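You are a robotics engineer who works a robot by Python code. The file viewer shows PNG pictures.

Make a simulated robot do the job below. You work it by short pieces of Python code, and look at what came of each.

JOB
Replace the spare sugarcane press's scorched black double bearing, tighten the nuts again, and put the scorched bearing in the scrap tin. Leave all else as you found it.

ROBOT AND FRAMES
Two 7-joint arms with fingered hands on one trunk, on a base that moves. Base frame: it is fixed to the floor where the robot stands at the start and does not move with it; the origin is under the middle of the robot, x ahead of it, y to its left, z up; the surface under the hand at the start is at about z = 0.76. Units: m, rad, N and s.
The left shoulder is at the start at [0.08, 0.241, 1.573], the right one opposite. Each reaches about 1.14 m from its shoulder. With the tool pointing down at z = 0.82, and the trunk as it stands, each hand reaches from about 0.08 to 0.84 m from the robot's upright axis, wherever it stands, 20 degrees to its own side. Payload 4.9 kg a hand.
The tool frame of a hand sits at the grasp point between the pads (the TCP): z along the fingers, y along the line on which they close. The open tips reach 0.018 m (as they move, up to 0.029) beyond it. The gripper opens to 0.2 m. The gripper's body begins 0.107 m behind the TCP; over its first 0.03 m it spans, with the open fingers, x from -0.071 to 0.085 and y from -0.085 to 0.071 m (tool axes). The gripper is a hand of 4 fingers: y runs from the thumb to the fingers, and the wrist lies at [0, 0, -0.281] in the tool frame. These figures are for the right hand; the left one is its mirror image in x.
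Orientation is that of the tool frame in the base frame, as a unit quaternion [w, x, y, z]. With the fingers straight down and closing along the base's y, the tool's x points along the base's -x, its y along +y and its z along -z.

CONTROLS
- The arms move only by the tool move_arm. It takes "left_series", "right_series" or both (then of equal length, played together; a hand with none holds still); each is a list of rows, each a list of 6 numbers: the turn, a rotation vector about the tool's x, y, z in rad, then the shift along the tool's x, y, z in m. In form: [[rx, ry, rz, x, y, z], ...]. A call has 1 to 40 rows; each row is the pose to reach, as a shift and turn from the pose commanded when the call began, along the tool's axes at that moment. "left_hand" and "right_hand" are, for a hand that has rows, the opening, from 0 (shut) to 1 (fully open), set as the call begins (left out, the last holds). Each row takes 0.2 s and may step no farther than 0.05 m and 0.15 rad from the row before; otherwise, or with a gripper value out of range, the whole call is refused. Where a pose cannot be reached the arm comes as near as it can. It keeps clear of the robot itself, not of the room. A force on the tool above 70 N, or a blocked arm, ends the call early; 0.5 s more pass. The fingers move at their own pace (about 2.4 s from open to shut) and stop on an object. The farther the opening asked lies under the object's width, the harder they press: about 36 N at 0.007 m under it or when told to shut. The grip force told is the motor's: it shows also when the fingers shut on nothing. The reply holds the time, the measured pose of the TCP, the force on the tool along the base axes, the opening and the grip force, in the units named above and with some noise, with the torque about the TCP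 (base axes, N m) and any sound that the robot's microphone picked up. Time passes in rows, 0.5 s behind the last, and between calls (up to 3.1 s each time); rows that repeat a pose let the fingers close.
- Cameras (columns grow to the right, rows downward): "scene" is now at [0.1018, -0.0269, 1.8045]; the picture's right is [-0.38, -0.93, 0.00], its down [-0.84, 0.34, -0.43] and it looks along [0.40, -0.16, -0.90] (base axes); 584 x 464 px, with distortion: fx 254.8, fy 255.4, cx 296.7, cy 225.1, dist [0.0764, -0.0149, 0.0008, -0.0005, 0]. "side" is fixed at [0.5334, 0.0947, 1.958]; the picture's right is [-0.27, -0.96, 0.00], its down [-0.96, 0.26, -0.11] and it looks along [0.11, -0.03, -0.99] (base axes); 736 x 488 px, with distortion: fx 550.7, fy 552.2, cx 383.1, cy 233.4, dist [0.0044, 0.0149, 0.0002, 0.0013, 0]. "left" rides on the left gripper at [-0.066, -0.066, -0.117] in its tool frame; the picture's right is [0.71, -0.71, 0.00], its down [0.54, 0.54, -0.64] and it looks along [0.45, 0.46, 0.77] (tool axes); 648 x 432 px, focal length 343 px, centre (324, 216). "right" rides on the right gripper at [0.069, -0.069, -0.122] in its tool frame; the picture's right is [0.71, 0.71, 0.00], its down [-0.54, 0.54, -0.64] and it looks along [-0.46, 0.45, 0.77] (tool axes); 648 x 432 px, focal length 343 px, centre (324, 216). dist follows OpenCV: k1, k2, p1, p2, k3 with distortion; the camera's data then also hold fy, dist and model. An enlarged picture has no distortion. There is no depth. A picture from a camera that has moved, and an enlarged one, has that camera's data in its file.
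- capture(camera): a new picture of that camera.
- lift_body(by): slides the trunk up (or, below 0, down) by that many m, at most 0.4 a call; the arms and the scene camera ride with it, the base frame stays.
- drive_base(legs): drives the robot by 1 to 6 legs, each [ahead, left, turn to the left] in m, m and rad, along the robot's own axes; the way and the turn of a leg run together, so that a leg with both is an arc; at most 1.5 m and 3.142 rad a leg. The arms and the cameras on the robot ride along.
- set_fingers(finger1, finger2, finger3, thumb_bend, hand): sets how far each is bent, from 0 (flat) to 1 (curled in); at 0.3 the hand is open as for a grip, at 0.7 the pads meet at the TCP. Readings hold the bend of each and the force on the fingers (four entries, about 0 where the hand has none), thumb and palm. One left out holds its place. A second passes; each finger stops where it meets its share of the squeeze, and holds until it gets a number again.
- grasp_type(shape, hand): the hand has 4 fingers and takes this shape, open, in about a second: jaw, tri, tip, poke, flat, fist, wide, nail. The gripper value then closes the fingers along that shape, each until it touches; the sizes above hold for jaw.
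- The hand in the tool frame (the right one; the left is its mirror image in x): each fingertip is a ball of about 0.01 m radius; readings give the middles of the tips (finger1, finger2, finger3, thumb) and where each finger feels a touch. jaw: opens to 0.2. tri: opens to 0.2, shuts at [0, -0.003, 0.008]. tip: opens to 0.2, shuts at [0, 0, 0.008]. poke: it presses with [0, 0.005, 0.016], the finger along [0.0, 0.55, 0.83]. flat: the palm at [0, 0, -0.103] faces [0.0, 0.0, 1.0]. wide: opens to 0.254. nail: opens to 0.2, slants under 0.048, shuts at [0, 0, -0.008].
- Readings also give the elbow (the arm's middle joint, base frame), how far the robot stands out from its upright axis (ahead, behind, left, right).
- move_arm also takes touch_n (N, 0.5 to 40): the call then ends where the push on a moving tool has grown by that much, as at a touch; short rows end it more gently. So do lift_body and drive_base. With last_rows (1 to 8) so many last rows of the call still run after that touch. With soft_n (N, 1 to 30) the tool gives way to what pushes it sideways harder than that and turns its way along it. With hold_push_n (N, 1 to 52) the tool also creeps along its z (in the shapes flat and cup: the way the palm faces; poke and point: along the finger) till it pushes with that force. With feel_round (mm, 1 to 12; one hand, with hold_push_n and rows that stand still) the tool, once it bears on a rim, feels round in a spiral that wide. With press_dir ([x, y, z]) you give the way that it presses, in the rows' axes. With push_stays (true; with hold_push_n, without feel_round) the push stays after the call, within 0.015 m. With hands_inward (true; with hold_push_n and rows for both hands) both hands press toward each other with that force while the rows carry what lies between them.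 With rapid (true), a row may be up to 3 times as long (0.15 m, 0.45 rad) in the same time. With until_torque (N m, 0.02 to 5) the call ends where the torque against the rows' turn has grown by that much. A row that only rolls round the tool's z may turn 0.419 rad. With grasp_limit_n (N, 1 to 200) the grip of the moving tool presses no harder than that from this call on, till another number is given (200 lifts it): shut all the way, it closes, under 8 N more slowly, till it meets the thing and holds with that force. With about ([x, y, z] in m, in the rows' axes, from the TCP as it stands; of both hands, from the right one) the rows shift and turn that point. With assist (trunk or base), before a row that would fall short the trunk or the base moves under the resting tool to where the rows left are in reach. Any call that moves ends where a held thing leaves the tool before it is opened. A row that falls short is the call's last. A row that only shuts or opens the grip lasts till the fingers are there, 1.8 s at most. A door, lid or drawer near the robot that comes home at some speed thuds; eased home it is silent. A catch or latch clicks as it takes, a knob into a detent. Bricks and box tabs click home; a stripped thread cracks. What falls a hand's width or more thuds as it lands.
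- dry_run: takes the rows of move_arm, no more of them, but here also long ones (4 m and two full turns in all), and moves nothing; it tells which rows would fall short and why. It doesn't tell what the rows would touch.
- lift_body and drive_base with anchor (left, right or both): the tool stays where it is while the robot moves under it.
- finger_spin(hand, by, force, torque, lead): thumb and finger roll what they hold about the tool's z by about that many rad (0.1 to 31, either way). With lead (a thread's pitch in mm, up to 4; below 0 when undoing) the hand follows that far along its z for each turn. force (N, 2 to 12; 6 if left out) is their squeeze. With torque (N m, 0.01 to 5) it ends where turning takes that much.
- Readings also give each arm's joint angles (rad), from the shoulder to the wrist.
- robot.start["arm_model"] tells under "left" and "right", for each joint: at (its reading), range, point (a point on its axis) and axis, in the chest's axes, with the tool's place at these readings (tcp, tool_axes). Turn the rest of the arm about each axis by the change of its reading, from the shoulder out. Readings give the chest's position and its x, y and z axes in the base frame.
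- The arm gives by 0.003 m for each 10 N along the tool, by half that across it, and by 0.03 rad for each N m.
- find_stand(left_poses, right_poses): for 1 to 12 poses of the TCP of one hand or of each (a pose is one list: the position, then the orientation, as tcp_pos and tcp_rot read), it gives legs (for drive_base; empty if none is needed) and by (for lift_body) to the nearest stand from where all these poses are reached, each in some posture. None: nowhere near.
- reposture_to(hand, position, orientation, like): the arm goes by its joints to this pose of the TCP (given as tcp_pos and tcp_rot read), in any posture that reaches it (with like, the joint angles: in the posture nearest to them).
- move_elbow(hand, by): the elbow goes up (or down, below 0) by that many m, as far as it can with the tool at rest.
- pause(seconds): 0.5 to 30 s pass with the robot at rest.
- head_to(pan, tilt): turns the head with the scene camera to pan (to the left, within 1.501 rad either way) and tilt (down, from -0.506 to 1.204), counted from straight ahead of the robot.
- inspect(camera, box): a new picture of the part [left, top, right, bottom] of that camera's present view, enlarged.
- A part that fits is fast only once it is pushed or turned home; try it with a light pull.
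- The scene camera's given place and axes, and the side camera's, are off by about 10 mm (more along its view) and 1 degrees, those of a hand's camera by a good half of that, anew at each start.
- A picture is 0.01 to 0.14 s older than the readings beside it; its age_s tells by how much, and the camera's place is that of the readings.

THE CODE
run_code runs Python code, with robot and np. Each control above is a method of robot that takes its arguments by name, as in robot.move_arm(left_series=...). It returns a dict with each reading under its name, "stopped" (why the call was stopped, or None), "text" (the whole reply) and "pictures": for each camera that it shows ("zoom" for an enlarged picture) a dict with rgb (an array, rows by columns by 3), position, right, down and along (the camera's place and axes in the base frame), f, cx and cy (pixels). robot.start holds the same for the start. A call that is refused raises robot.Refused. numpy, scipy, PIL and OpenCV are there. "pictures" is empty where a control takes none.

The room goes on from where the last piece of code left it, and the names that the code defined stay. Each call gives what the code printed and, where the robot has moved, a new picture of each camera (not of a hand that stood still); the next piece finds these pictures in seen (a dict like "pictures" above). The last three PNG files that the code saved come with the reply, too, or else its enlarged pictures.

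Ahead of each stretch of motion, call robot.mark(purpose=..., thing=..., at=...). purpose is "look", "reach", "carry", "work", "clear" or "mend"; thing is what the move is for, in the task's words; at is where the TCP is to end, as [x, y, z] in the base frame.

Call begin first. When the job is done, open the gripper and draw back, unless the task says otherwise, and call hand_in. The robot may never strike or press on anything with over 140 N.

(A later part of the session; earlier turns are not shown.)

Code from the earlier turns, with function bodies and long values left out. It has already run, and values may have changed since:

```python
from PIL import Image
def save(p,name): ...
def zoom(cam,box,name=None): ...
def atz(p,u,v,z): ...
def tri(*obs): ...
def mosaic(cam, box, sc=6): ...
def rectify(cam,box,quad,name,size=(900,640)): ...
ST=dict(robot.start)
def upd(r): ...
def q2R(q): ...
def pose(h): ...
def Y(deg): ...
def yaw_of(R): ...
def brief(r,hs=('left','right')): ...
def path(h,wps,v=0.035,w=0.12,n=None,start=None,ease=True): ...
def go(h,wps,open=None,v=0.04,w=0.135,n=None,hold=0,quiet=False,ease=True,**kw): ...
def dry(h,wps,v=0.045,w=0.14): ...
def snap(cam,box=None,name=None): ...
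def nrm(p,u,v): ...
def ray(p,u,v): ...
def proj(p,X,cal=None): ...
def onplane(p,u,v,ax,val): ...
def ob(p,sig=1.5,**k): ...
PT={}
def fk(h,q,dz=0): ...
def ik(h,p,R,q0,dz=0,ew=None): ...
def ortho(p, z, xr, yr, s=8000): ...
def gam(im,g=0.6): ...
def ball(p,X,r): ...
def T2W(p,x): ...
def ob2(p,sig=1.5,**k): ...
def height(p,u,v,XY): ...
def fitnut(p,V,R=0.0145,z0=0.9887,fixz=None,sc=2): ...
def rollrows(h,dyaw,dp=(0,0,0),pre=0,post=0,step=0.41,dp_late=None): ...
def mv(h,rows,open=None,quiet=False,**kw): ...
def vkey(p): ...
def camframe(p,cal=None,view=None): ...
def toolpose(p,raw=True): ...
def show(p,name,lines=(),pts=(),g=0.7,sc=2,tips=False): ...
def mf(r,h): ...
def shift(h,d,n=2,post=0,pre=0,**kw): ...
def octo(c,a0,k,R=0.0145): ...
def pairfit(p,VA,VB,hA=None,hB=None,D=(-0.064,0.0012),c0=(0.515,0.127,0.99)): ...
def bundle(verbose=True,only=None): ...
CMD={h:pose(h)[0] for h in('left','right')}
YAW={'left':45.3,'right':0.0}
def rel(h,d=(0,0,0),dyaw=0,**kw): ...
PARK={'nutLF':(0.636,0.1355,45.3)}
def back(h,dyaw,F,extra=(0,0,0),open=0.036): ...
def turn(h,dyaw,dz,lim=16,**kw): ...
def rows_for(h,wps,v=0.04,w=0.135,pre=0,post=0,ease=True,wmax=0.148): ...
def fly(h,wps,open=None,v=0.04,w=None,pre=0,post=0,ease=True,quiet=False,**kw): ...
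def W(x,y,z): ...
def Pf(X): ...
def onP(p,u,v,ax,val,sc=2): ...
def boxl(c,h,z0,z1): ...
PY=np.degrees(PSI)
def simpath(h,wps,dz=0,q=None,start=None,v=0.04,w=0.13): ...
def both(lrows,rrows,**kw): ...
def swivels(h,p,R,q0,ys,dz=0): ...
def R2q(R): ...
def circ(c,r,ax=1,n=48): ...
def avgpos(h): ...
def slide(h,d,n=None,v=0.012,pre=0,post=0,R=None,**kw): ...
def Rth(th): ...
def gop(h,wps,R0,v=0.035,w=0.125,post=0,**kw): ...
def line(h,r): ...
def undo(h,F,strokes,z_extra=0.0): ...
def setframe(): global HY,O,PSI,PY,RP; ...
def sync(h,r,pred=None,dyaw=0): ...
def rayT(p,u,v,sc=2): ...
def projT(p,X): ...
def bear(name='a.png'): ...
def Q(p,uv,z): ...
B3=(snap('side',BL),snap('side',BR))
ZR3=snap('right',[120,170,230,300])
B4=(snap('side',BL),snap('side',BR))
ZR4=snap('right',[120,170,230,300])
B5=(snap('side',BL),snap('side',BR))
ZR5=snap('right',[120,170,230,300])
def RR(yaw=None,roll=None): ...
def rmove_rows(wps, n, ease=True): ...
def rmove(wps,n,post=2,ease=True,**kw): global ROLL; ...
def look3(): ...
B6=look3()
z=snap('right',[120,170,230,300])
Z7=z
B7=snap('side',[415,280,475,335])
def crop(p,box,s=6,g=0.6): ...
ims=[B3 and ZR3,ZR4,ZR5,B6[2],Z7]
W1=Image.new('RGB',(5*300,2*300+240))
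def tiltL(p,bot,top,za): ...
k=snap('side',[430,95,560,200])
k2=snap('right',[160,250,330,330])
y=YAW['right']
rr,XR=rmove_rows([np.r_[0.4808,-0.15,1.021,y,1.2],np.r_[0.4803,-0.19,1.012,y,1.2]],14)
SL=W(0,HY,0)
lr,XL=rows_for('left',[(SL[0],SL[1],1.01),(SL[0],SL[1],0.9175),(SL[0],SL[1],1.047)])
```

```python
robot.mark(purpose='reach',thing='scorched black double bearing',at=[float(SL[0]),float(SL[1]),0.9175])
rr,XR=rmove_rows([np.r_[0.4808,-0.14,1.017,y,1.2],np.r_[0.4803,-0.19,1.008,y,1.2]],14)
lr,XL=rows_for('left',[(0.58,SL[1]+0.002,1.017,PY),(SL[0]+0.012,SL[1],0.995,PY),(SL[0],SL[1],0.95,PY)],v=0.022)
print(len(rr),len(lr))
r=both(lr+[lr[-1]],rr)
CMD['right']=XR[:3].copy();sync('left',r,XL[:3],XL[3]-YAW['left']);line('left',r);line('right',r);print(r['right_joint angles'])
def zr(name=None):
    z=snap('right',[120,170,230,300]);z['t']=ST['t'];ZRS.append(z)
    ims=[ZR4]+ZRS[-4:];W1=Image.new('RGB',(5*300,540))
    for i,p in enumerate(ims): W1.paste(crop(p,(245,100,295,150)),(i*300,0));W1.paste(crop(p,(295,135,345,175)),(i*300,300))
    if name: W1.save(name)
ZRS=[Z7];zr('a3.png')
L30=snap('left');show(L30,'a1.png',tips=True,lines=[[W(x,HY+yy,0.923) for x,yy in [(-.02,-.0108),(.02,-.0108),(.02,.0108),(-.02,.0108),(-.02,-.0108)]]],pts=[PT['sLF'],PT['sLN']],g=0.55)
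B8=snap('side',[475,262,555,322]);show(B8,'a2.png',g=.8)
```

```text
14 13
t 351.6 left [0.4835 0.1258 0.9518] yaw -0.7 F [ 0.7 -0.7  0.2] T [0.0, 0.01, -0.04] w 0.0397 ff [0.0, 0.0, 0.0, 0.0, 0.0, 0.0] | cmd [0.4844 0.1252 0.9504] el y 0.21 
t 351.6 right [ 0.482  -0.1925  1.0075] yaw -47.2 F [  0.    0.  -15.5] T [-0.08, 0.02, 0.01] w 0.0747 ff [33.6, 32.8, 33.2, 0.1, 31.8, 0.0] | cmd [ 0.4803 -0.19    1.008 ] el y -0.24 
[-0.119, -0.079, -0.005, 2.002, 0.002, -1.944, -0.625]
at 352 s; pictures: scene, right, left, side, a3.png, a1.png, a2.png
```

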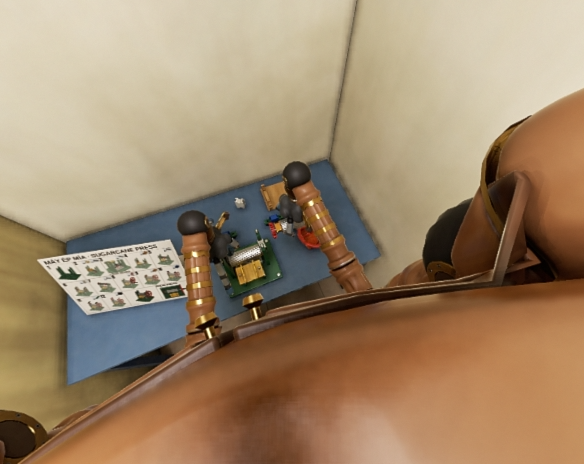

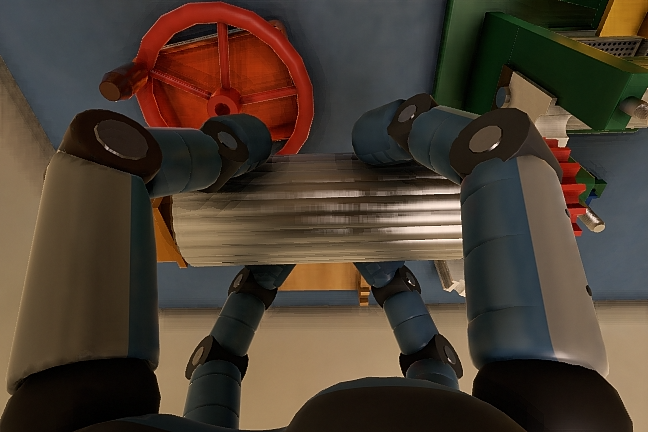

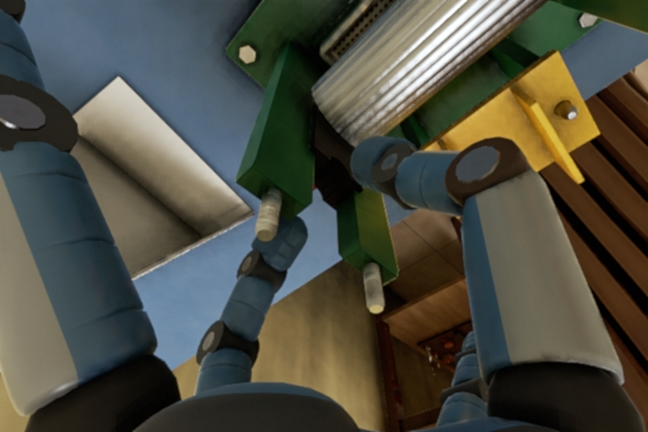

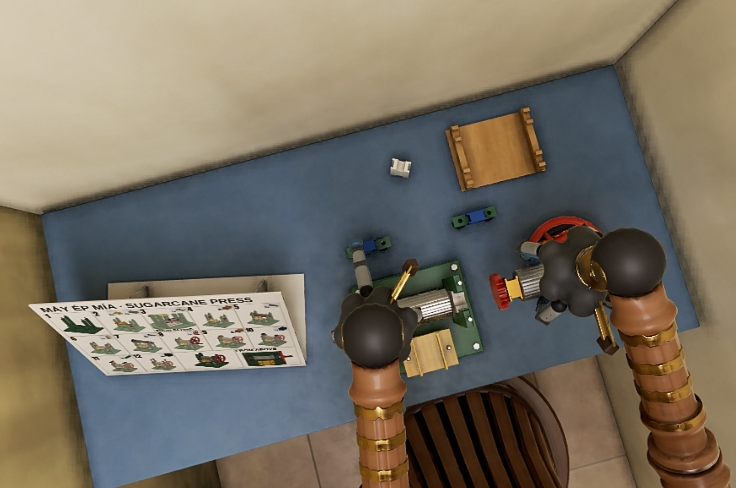

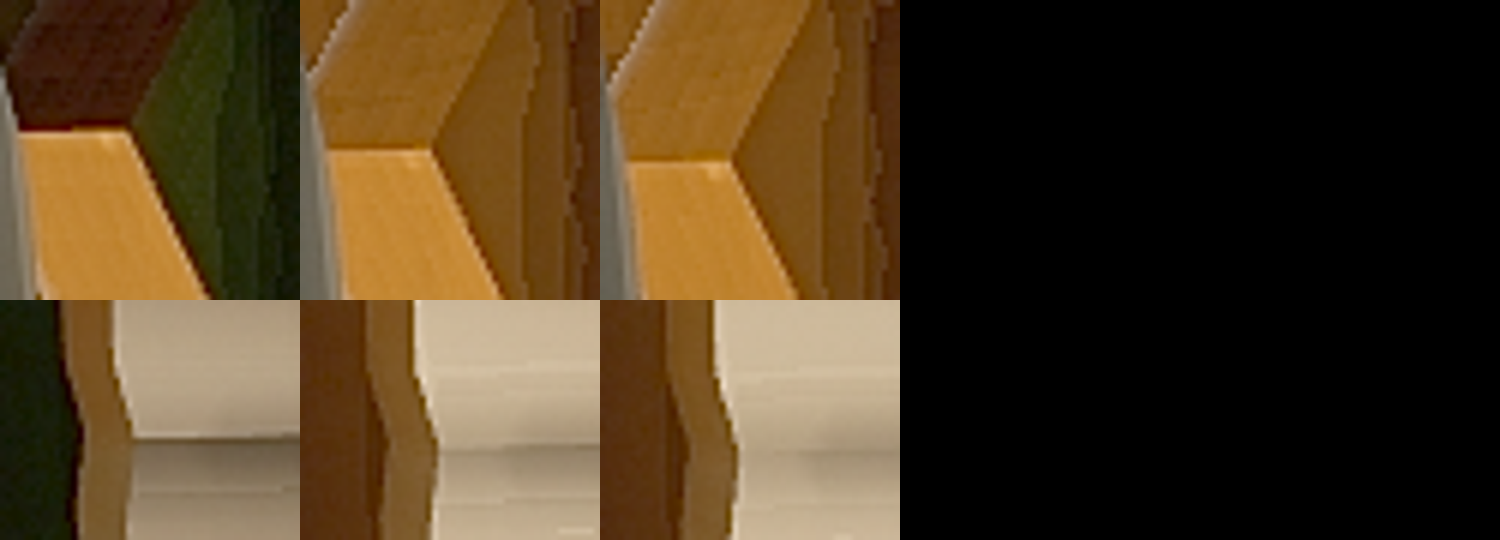

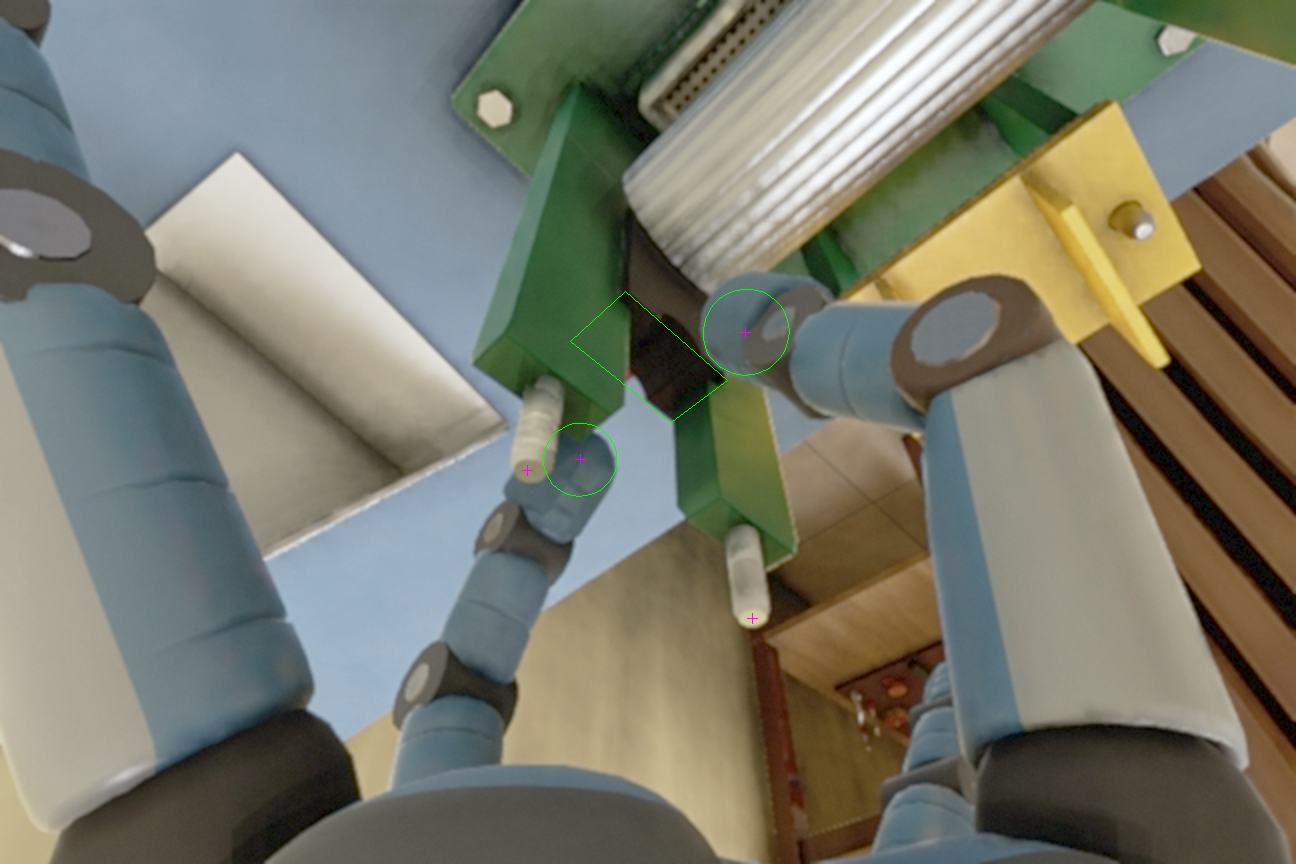

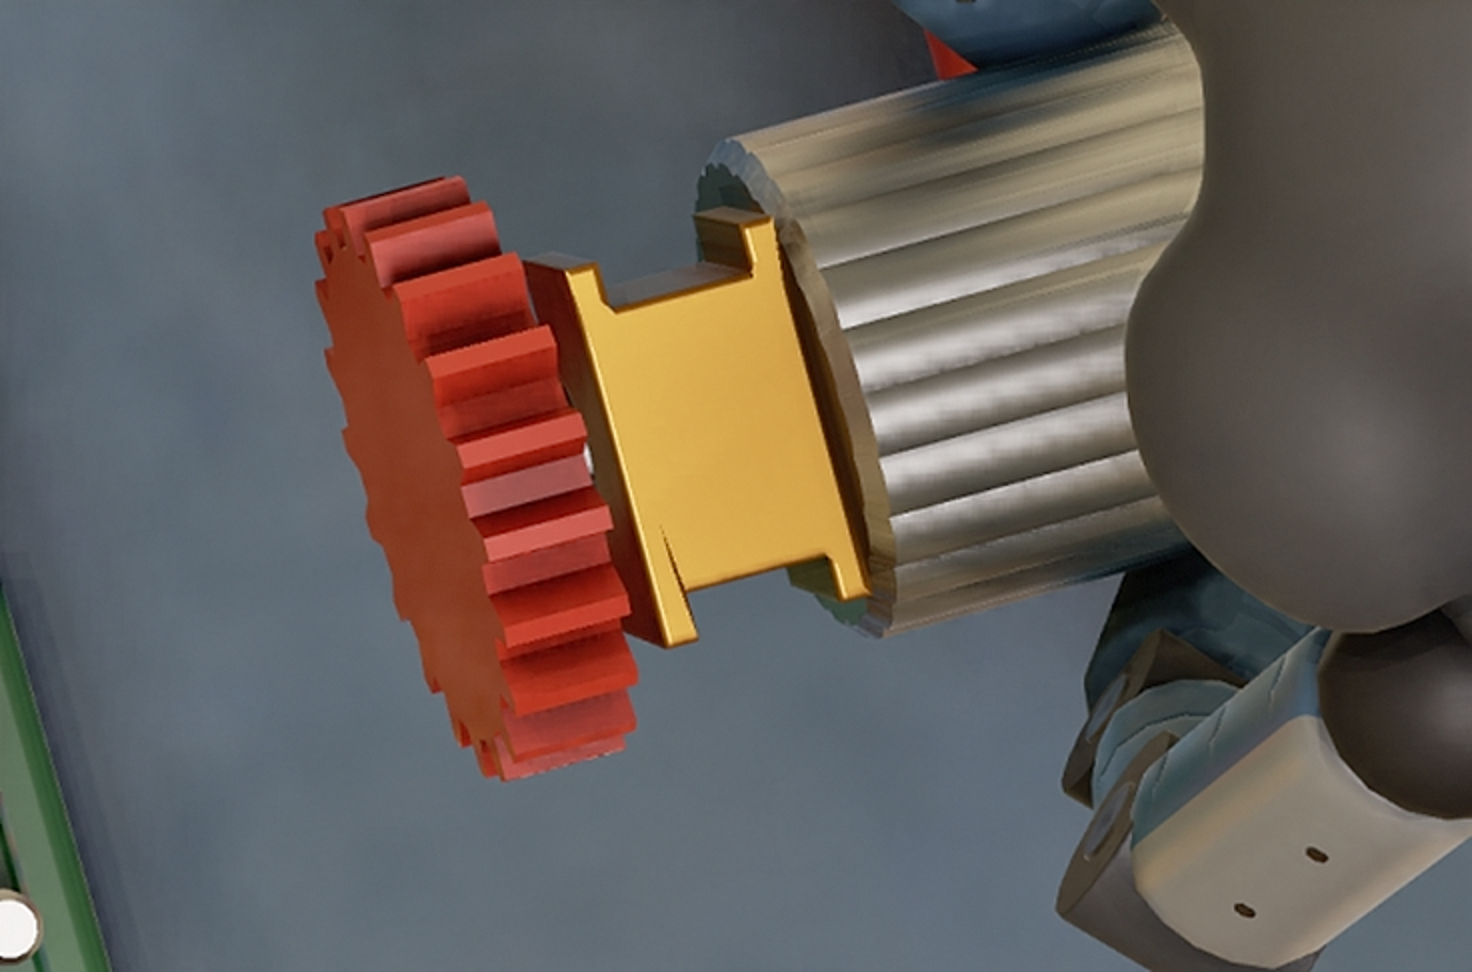

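```python
print('B8',tiltL(B8,[(524,260),(733,206)],[(567,269),(772,217)],1.005))
r=fly('left',[(SL[0],SL[1],0.9175,PY)],v=0.012,open=0.036)
if not r['stopped'] and abs(mf(r,'left')[2])<4:
    r=mv('left',[[0.]*6],open=0.0,grasp_limit_n=10,quiet=True);line('left',r);print(r['left_fingertips'],r.get('left_touch'))
L31=snap('left');show(L31,'a1.png',tips=True,lines=[[W(x,HY+yy,0.923) for x,yy in [(-.02,-.0108),(.02,-.0108),(.02,.0108),(-.02,.0108),(-.02,-.0108)]]],pts=[PT['sLF'],PT['sLN']],g=0.55)
zr('a3.png')
```

```text
B8 (np.float64(-4.3), array([-1.6,  0.9, 21. ]))
t 353.7 left [0.4853 0.1271 0.9164] yaw -0.7 F [-0.1  0.6  0.5] T [0.0, 0.04, 0.01] w 0.0359 ff [0.0, 0.0, 0.1, 0.0, 0.0, 0.1] | cmd [0.4851 0.1256 0.9173] el y 0.20 
t 355.2 left [0.4857 0.127  0.9164] yaw -0.7 F [0.  0.  0.3] T [-0.01, 0.02, 0.01] w 0.0195 ff [0.1, 9.1, 0.0, 0.1, 8.8, 0.0] | cmd [0.4851 0.1256 0.9173] el y 0.21 
[[-0.136, -0.0001, -0.0051], [0.0007, 0.0176, 0.008], [0.1365, 0.0001, -0.0064], [0.0005, -0.0191, 0.0063]] [None, [-0.0005, 0.0104, 0.0076], None, [-0.0001, -0.0131, 0.0062]]
at 355 s; pictures: scene, left, side, a1.png, a3.png
```

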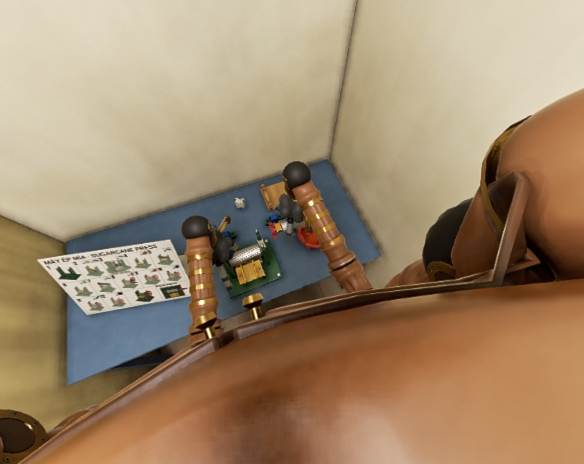

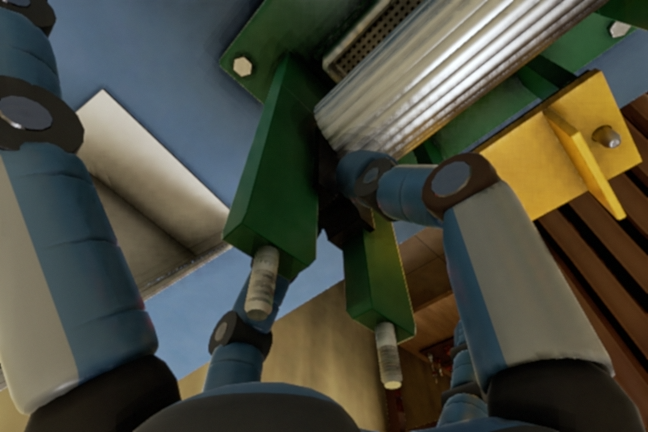

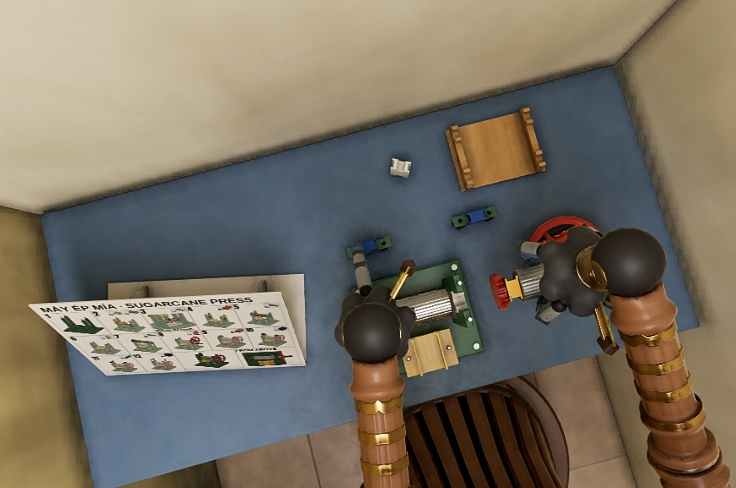

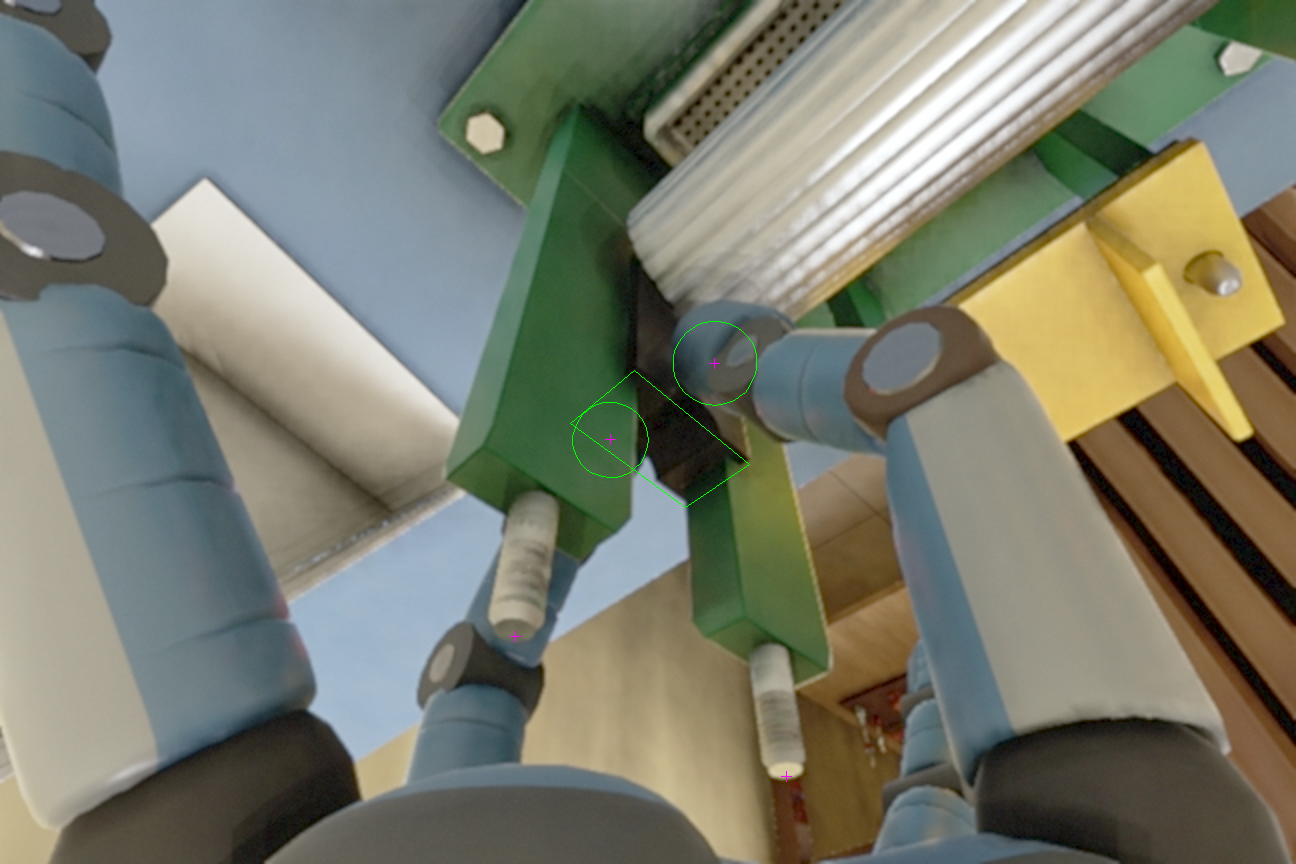

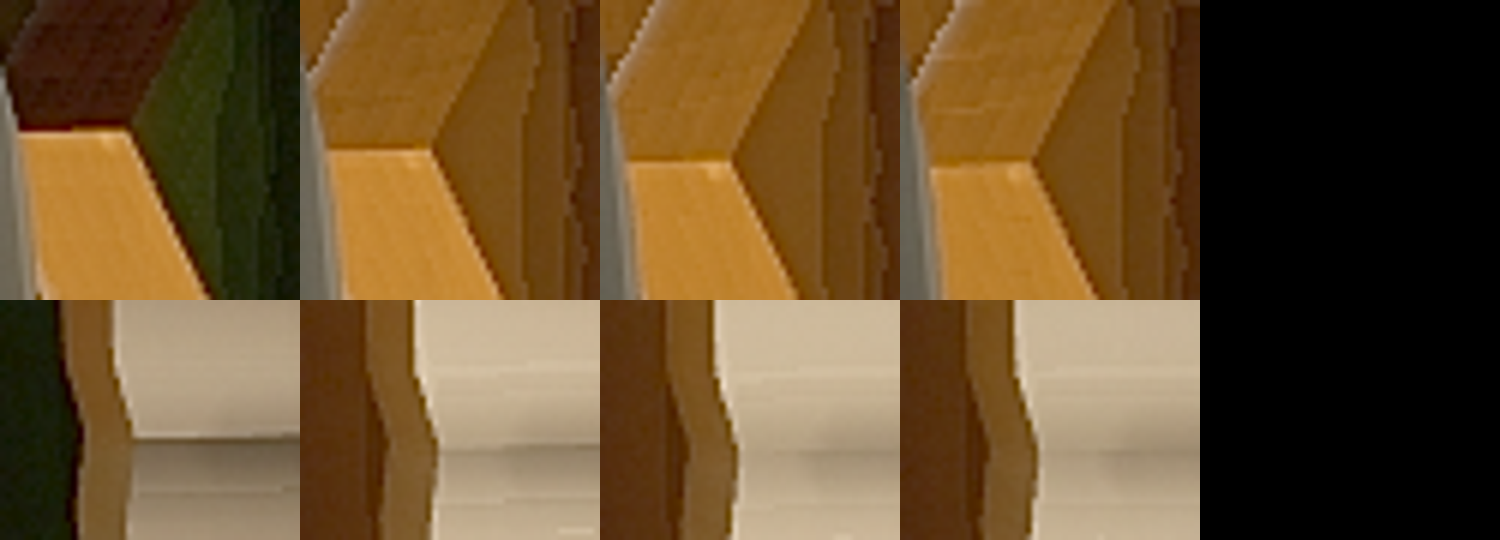

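```python
DB_GRIP=dict(cmd=CMD['left'].copy(),yaw=YAW['left'],pic=L31,P=avgpos('left'))
robot.mark(purpose='carry',thing='scorched black double bearing',at=[0.725,0.165,0.812])
c=CMD['left'].copy()
r=fly('left',[(c[0]-0.0004,c[1],c[2]+0.012),(c[0]-0.0004,c[1],1.028)],v=0.011)
DB_OUT=dict(cmd=CMD['left'].copy(),P=avgpos('left'))
L32=snap('left');show(L32,'a1.png',tips=True,pts=[PT['sLF'],PT['sLN']],g=0.55)
L32z=snap('left',[260,90,440,270]);show(L32z,'a2.png',g=0.5)
print(r['left_joint angles'],r['left_fingertips'])
```

```text
t 358.0 left [0.4859 0.1277 1.0283] yaw -0.7 F [ 0.6  0.3 -0.4] T [0.01, 0.0, 0.02] w 0.019 ff [0.0, 8.9, 0.0, 0.0, 8.8, 0.1] | cmd [0.4851 0.1263 1.028 ] el y 0.22 
[0.515, -0.066, -0.752, 2.023, -0.045, -1.969, 1.775] [[-0.1159, -0.0007, 0.0063], [0.0007, 0.0176, 0.008], [0.1153, 0.0009, 0.006], [-0.0001, -0.0189, 0.008]]
at 358 s; pictures: scene, left, side, a1.png, a2.png
```

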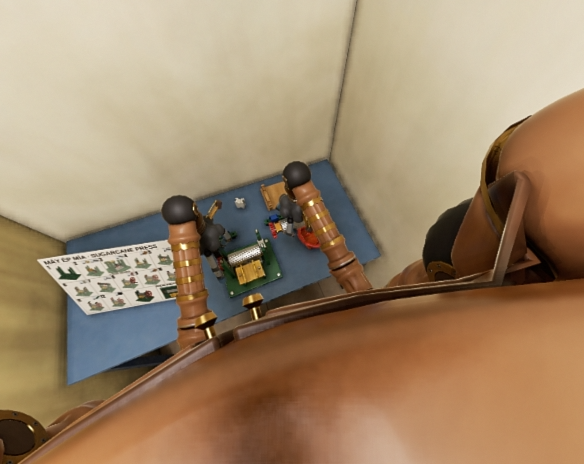

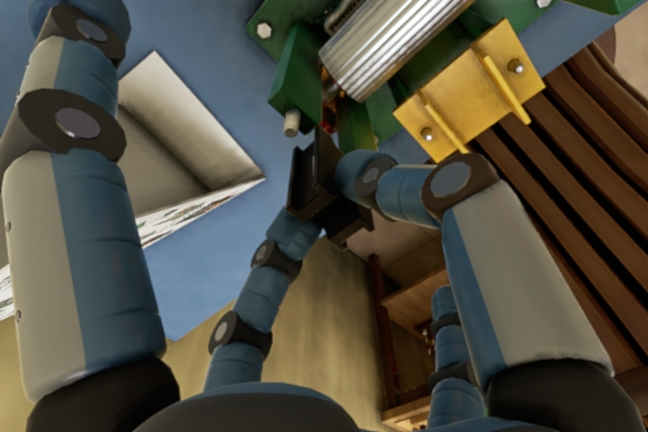

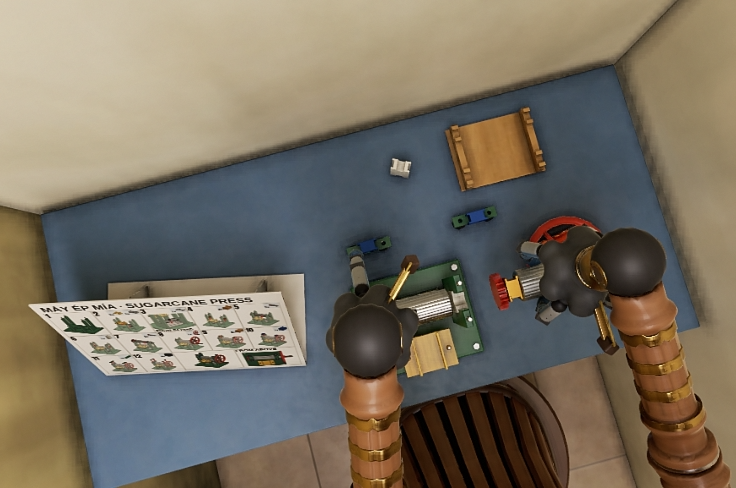

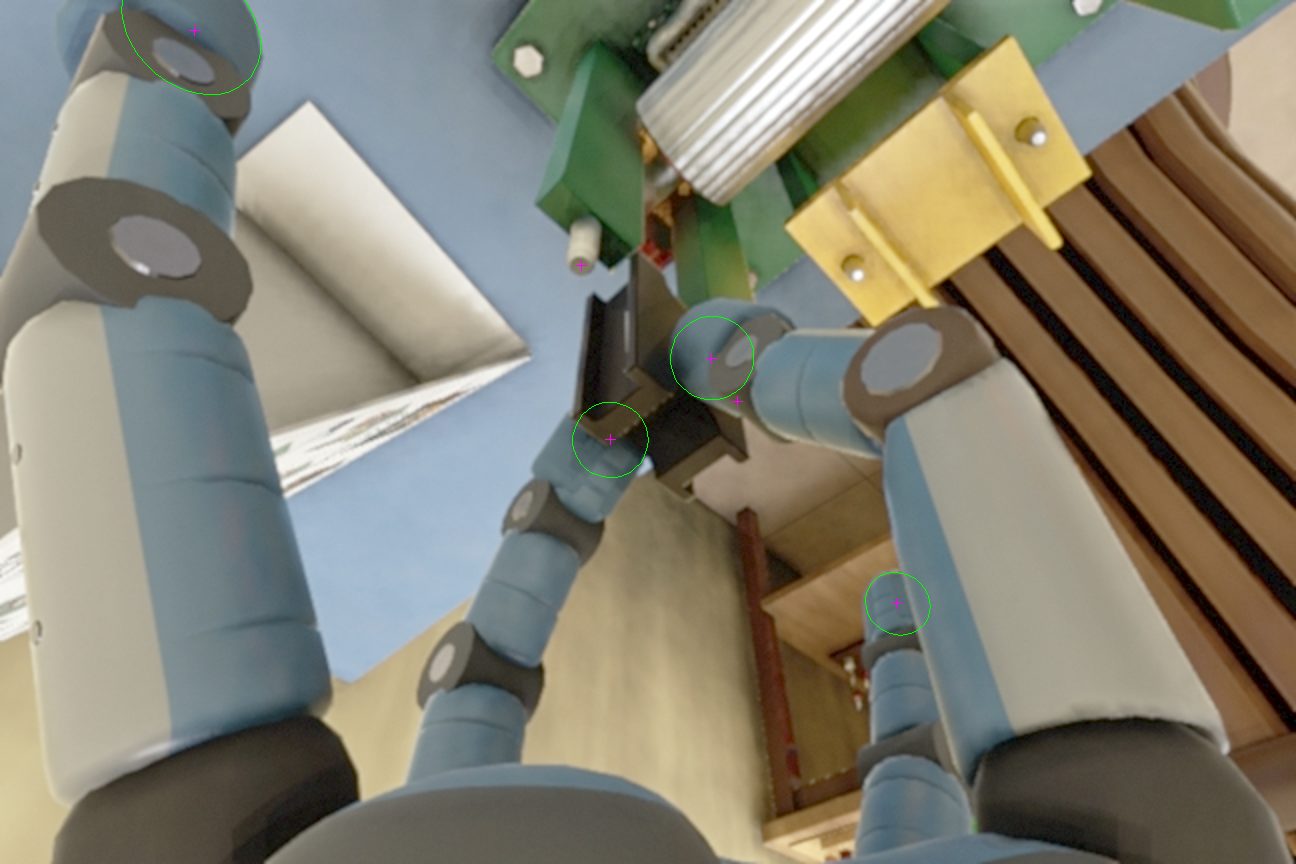

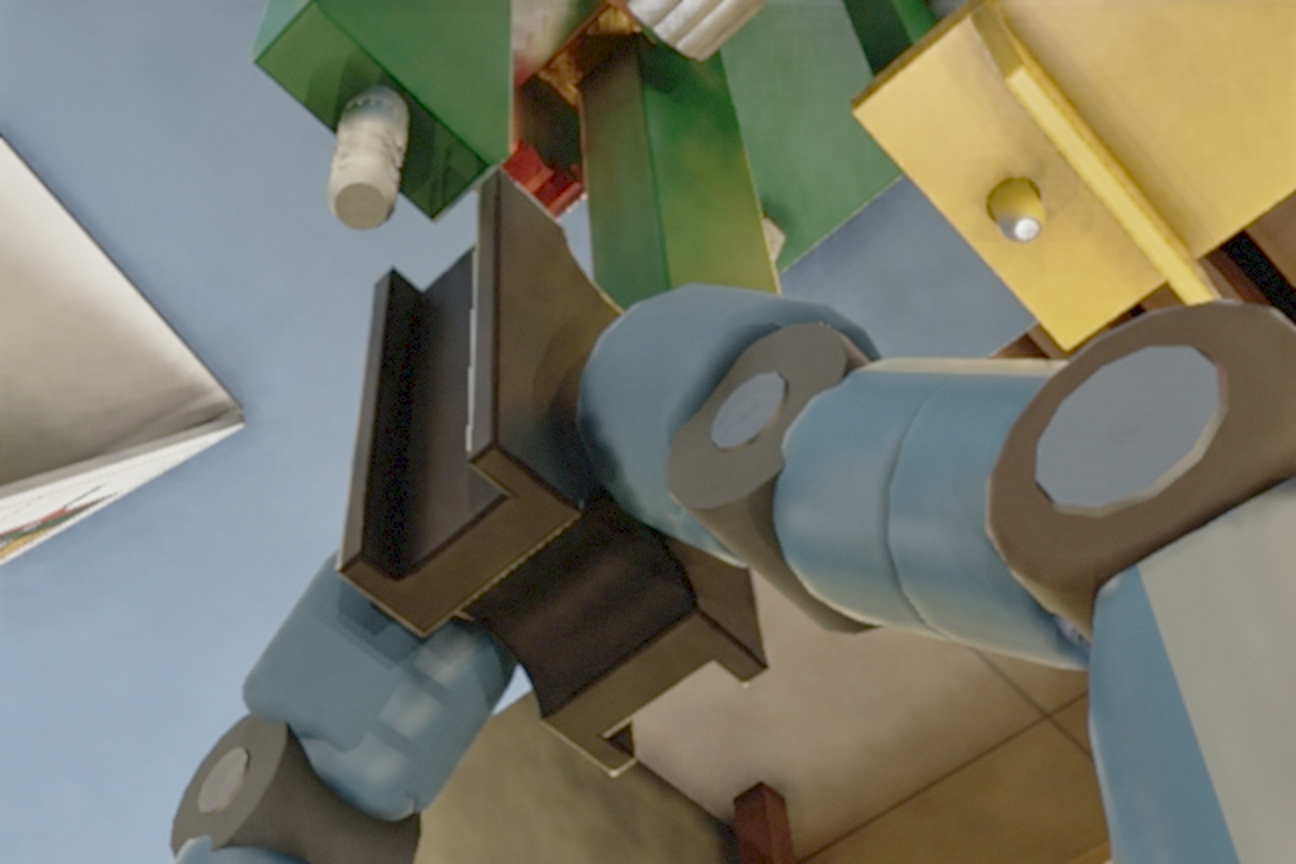

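```python
c=CMD['left'].copy()
r=fly('left',[(c[0]+0.004,0.152,1.031,PY),(0.56,0.154,1.03,-4),(0.655,0.152,1.01,-22),(0.725,0.165,0.95,-117.3)],v=0.03,w=0.22,rapid=True)
if not r['stopped']:
    t0=ST['chest position'][2]
    r=upd(robot.lift_body(by=-0.115));dz=r['chest position'][2]-t0
    print('dz',dz,r['stopped'],r['t'])
    sync('left',r,CMD['left']+[0,0,-0.115]);CMD['right'][2]-=0.115;line('left',r);line('right',r)
zr('a3.png')
L33=snap('left');show(L33,'a1.png',g=0.6)
B9=snap('side',[470,258,550,318]);show(B9,'a2.png',g=.8)
```

```text
t 361.5 left [0.7253 0.1659 0.9501] yaw -117.4 F [0.4 0.1 0.2] T [-0.02, 0.08, -0.03] w 0.019 ff [0.0, 8.6, 0.0, 0.0, 8.7, 0.0] | cmd [0.7251 0.1652 0.9499] el y 0.35 
dz -0.11540000000000017 None 363.5
t 363.5 left [0.7259 0.1672 0.8356] yaw -117.3 F [-0.6  0.5 -0.1] T [0.0, 0.0, 0.0] w 0.019 ff [0.0, 8.6, 0.0, 0.0, 8.8, 0.0] | cmd [0.7251 0.1657 0.8351] el y 0.34 
t 363.5 right [ 0.4822 -0.1905  0.8941] yaw -47.2 F [  0.1   0.2 -15.5] T [-0.09, -0.01, 0.0] w 0.0747 ff [33.7, 32.8, 33.3, 0.0, 31.8, 0.1] | cmd [ 0.4803 -0.19    0.893 ] el y -0.24
at 364 s; pictures: scene, right, left, side, a3.png, a1.png, a2.png
```

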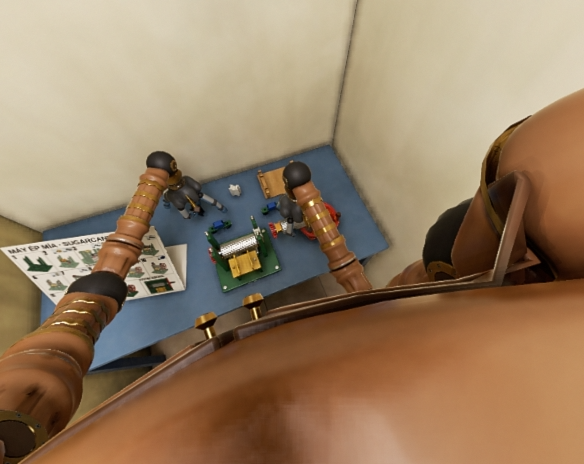

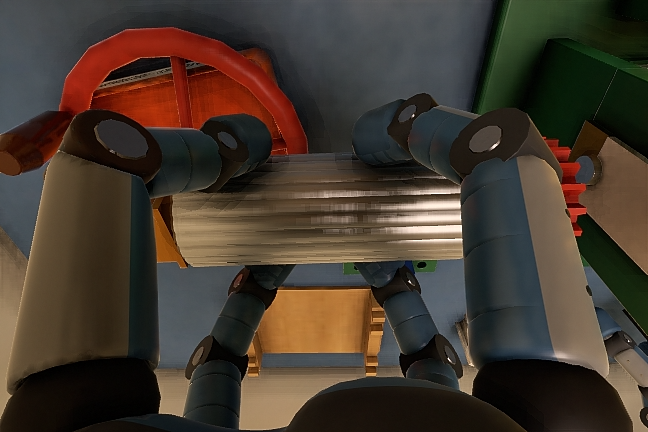

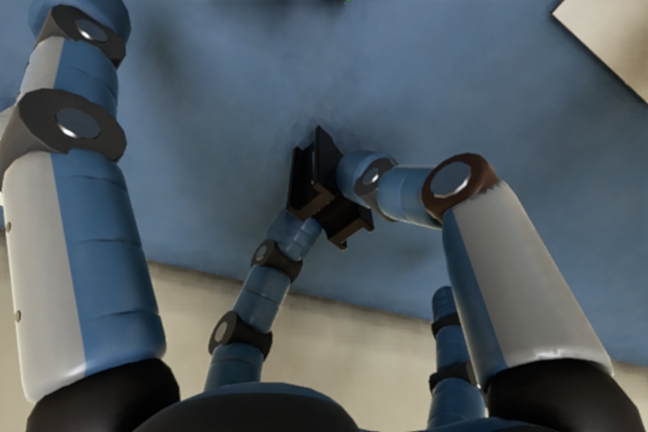

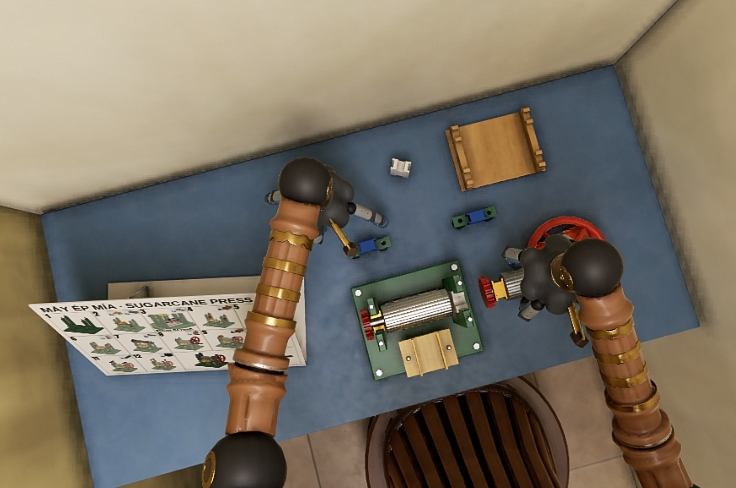

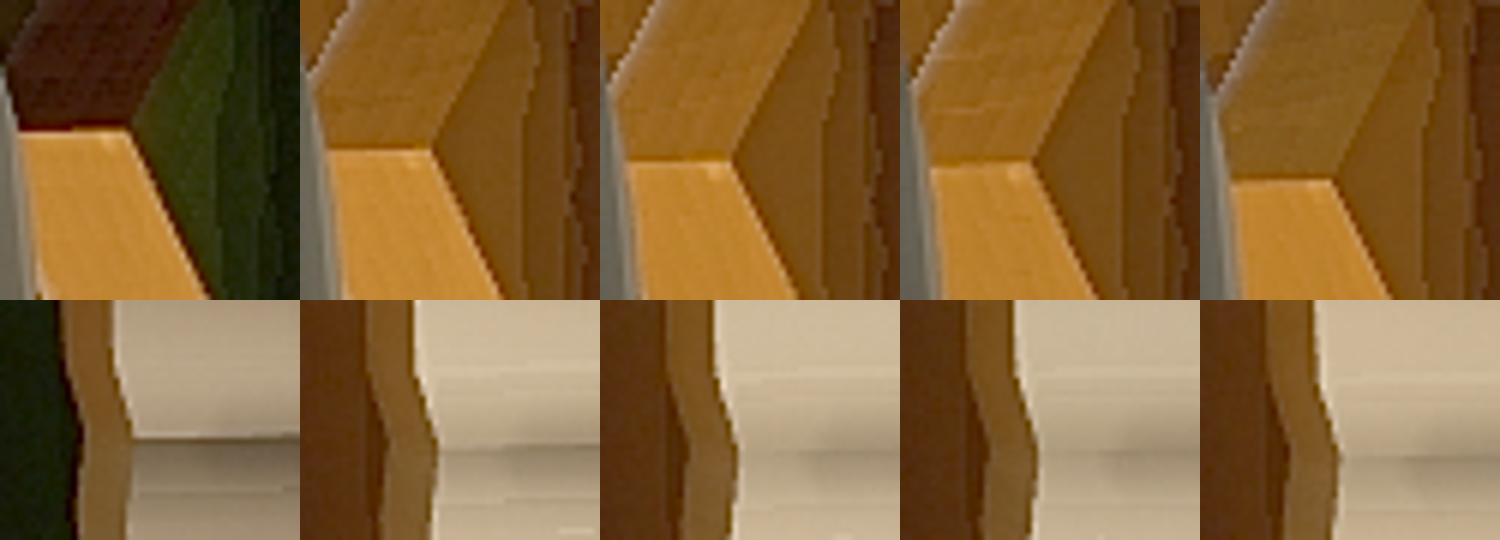

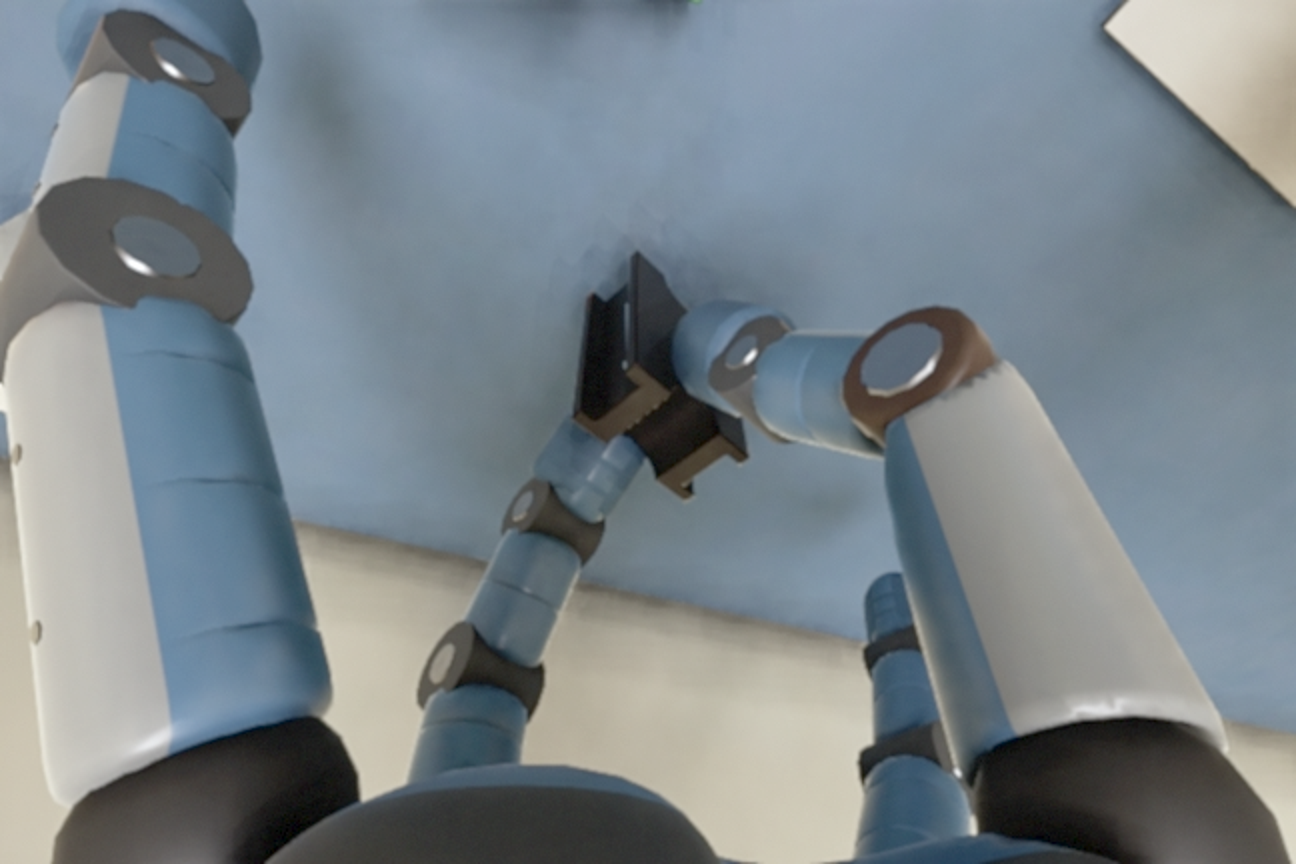

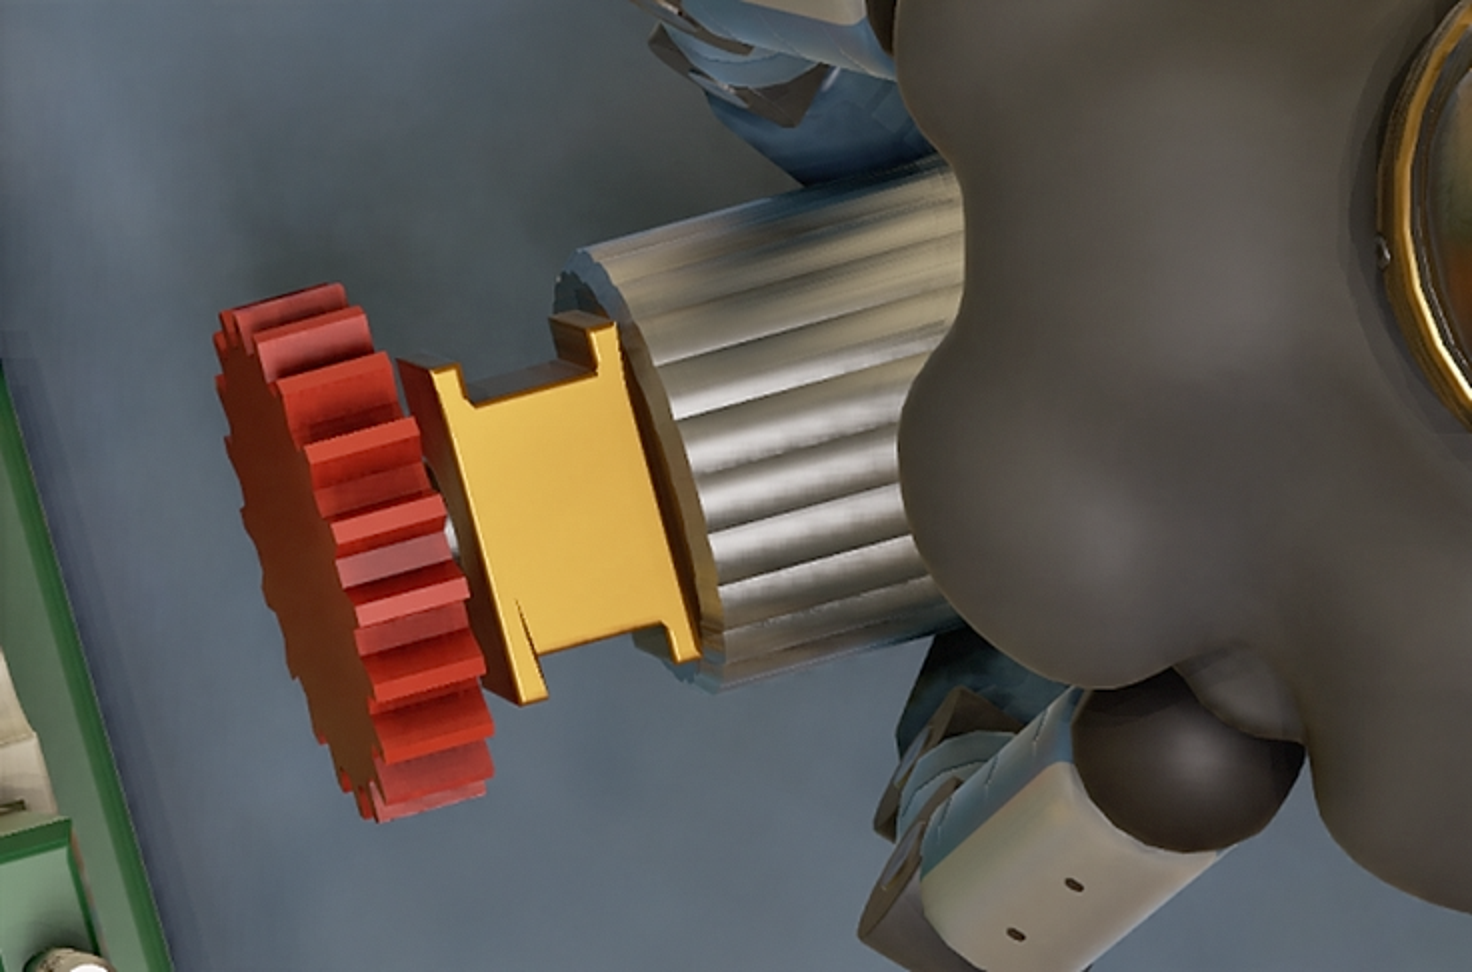

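```python
print('B9',tiltL(B9,[(398,358),(579,310)],[(430,373),(615,321)],0.891))
c=CMD['left'].copy()
r=fly('left',[(c[0],c[1],0.8075)],v=0.004,touch_n=2.5,ease=False)
print(r['left_elbow'])
if r['stopped']:
    PARK['scorched']=(*map(float,CMD['left']),float(YAW['left']))
    robot.mark(purpose='clear',thing='scorched black double bearing',at=[float(c[0]),float(c[1]),0.86])
    r=mv('left',[[0.]*6],open=0.04,quiet=True);line('left',r);print(r['left_fingertips'])
L34=snap('left');show(L34,'a1.png',g=0.6)
print([PT[k] for k in ['qFL','qFR','qNR','qNL']])
sp=snap('side',[385,155,420,182]);show(sp,'a2.png',pts=[PT[k] for k in ['qFL','qFR','qNR','qNL']],g=1)
```

```text
B9 (np.float64(-5.5), array([-2. ,  0.8, 21. ]))
t 365.6 left [0.726  0.1662 0.8115] yaw -117.1 F [-0.6 -0.1 -0.2] T [0.0, 0.01, -0.03] w 0.0188 ff [0.0, 9.2, 0.0, 0.0, 9.0, 0.0] | cmd [0.7253 0.1668 0.8115] el y 0.33 STOP stopped in row 7 (left hand): the force on the tool changed by as much as was asked; the c
[0.3464, 0.3344, 1.1734]
t 367.1 left [0.7259 0.1663 0.8115] yaw -117.1 F [ 0.  -0.1  0.2] T [0.02, -0.02, 0.03] w 0.0418 ff [0.1, 0.1, 0.0, 0.1, 0.0, 0.1] | cmd [0.7253 0.1668 0.8115] el y 0.33 
[[-0.1446, -0.0001, -0.0123], [0.0002, 0.0301, 0.0084], [0.1374, 0.0001, -0.0062], [-0.0005, -0.0288, 0.0079]]
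[array([0.7973, 0.0069, 0.8195]), array([ 0.779 , -0.0284,  0.8195]), array([ 0.7598, -0.0182,  0.8195]), array([0.7781, 0.0169, 0.8195])]
at 367 s; pictures: scene, left, side, a1.png, a2.png
```

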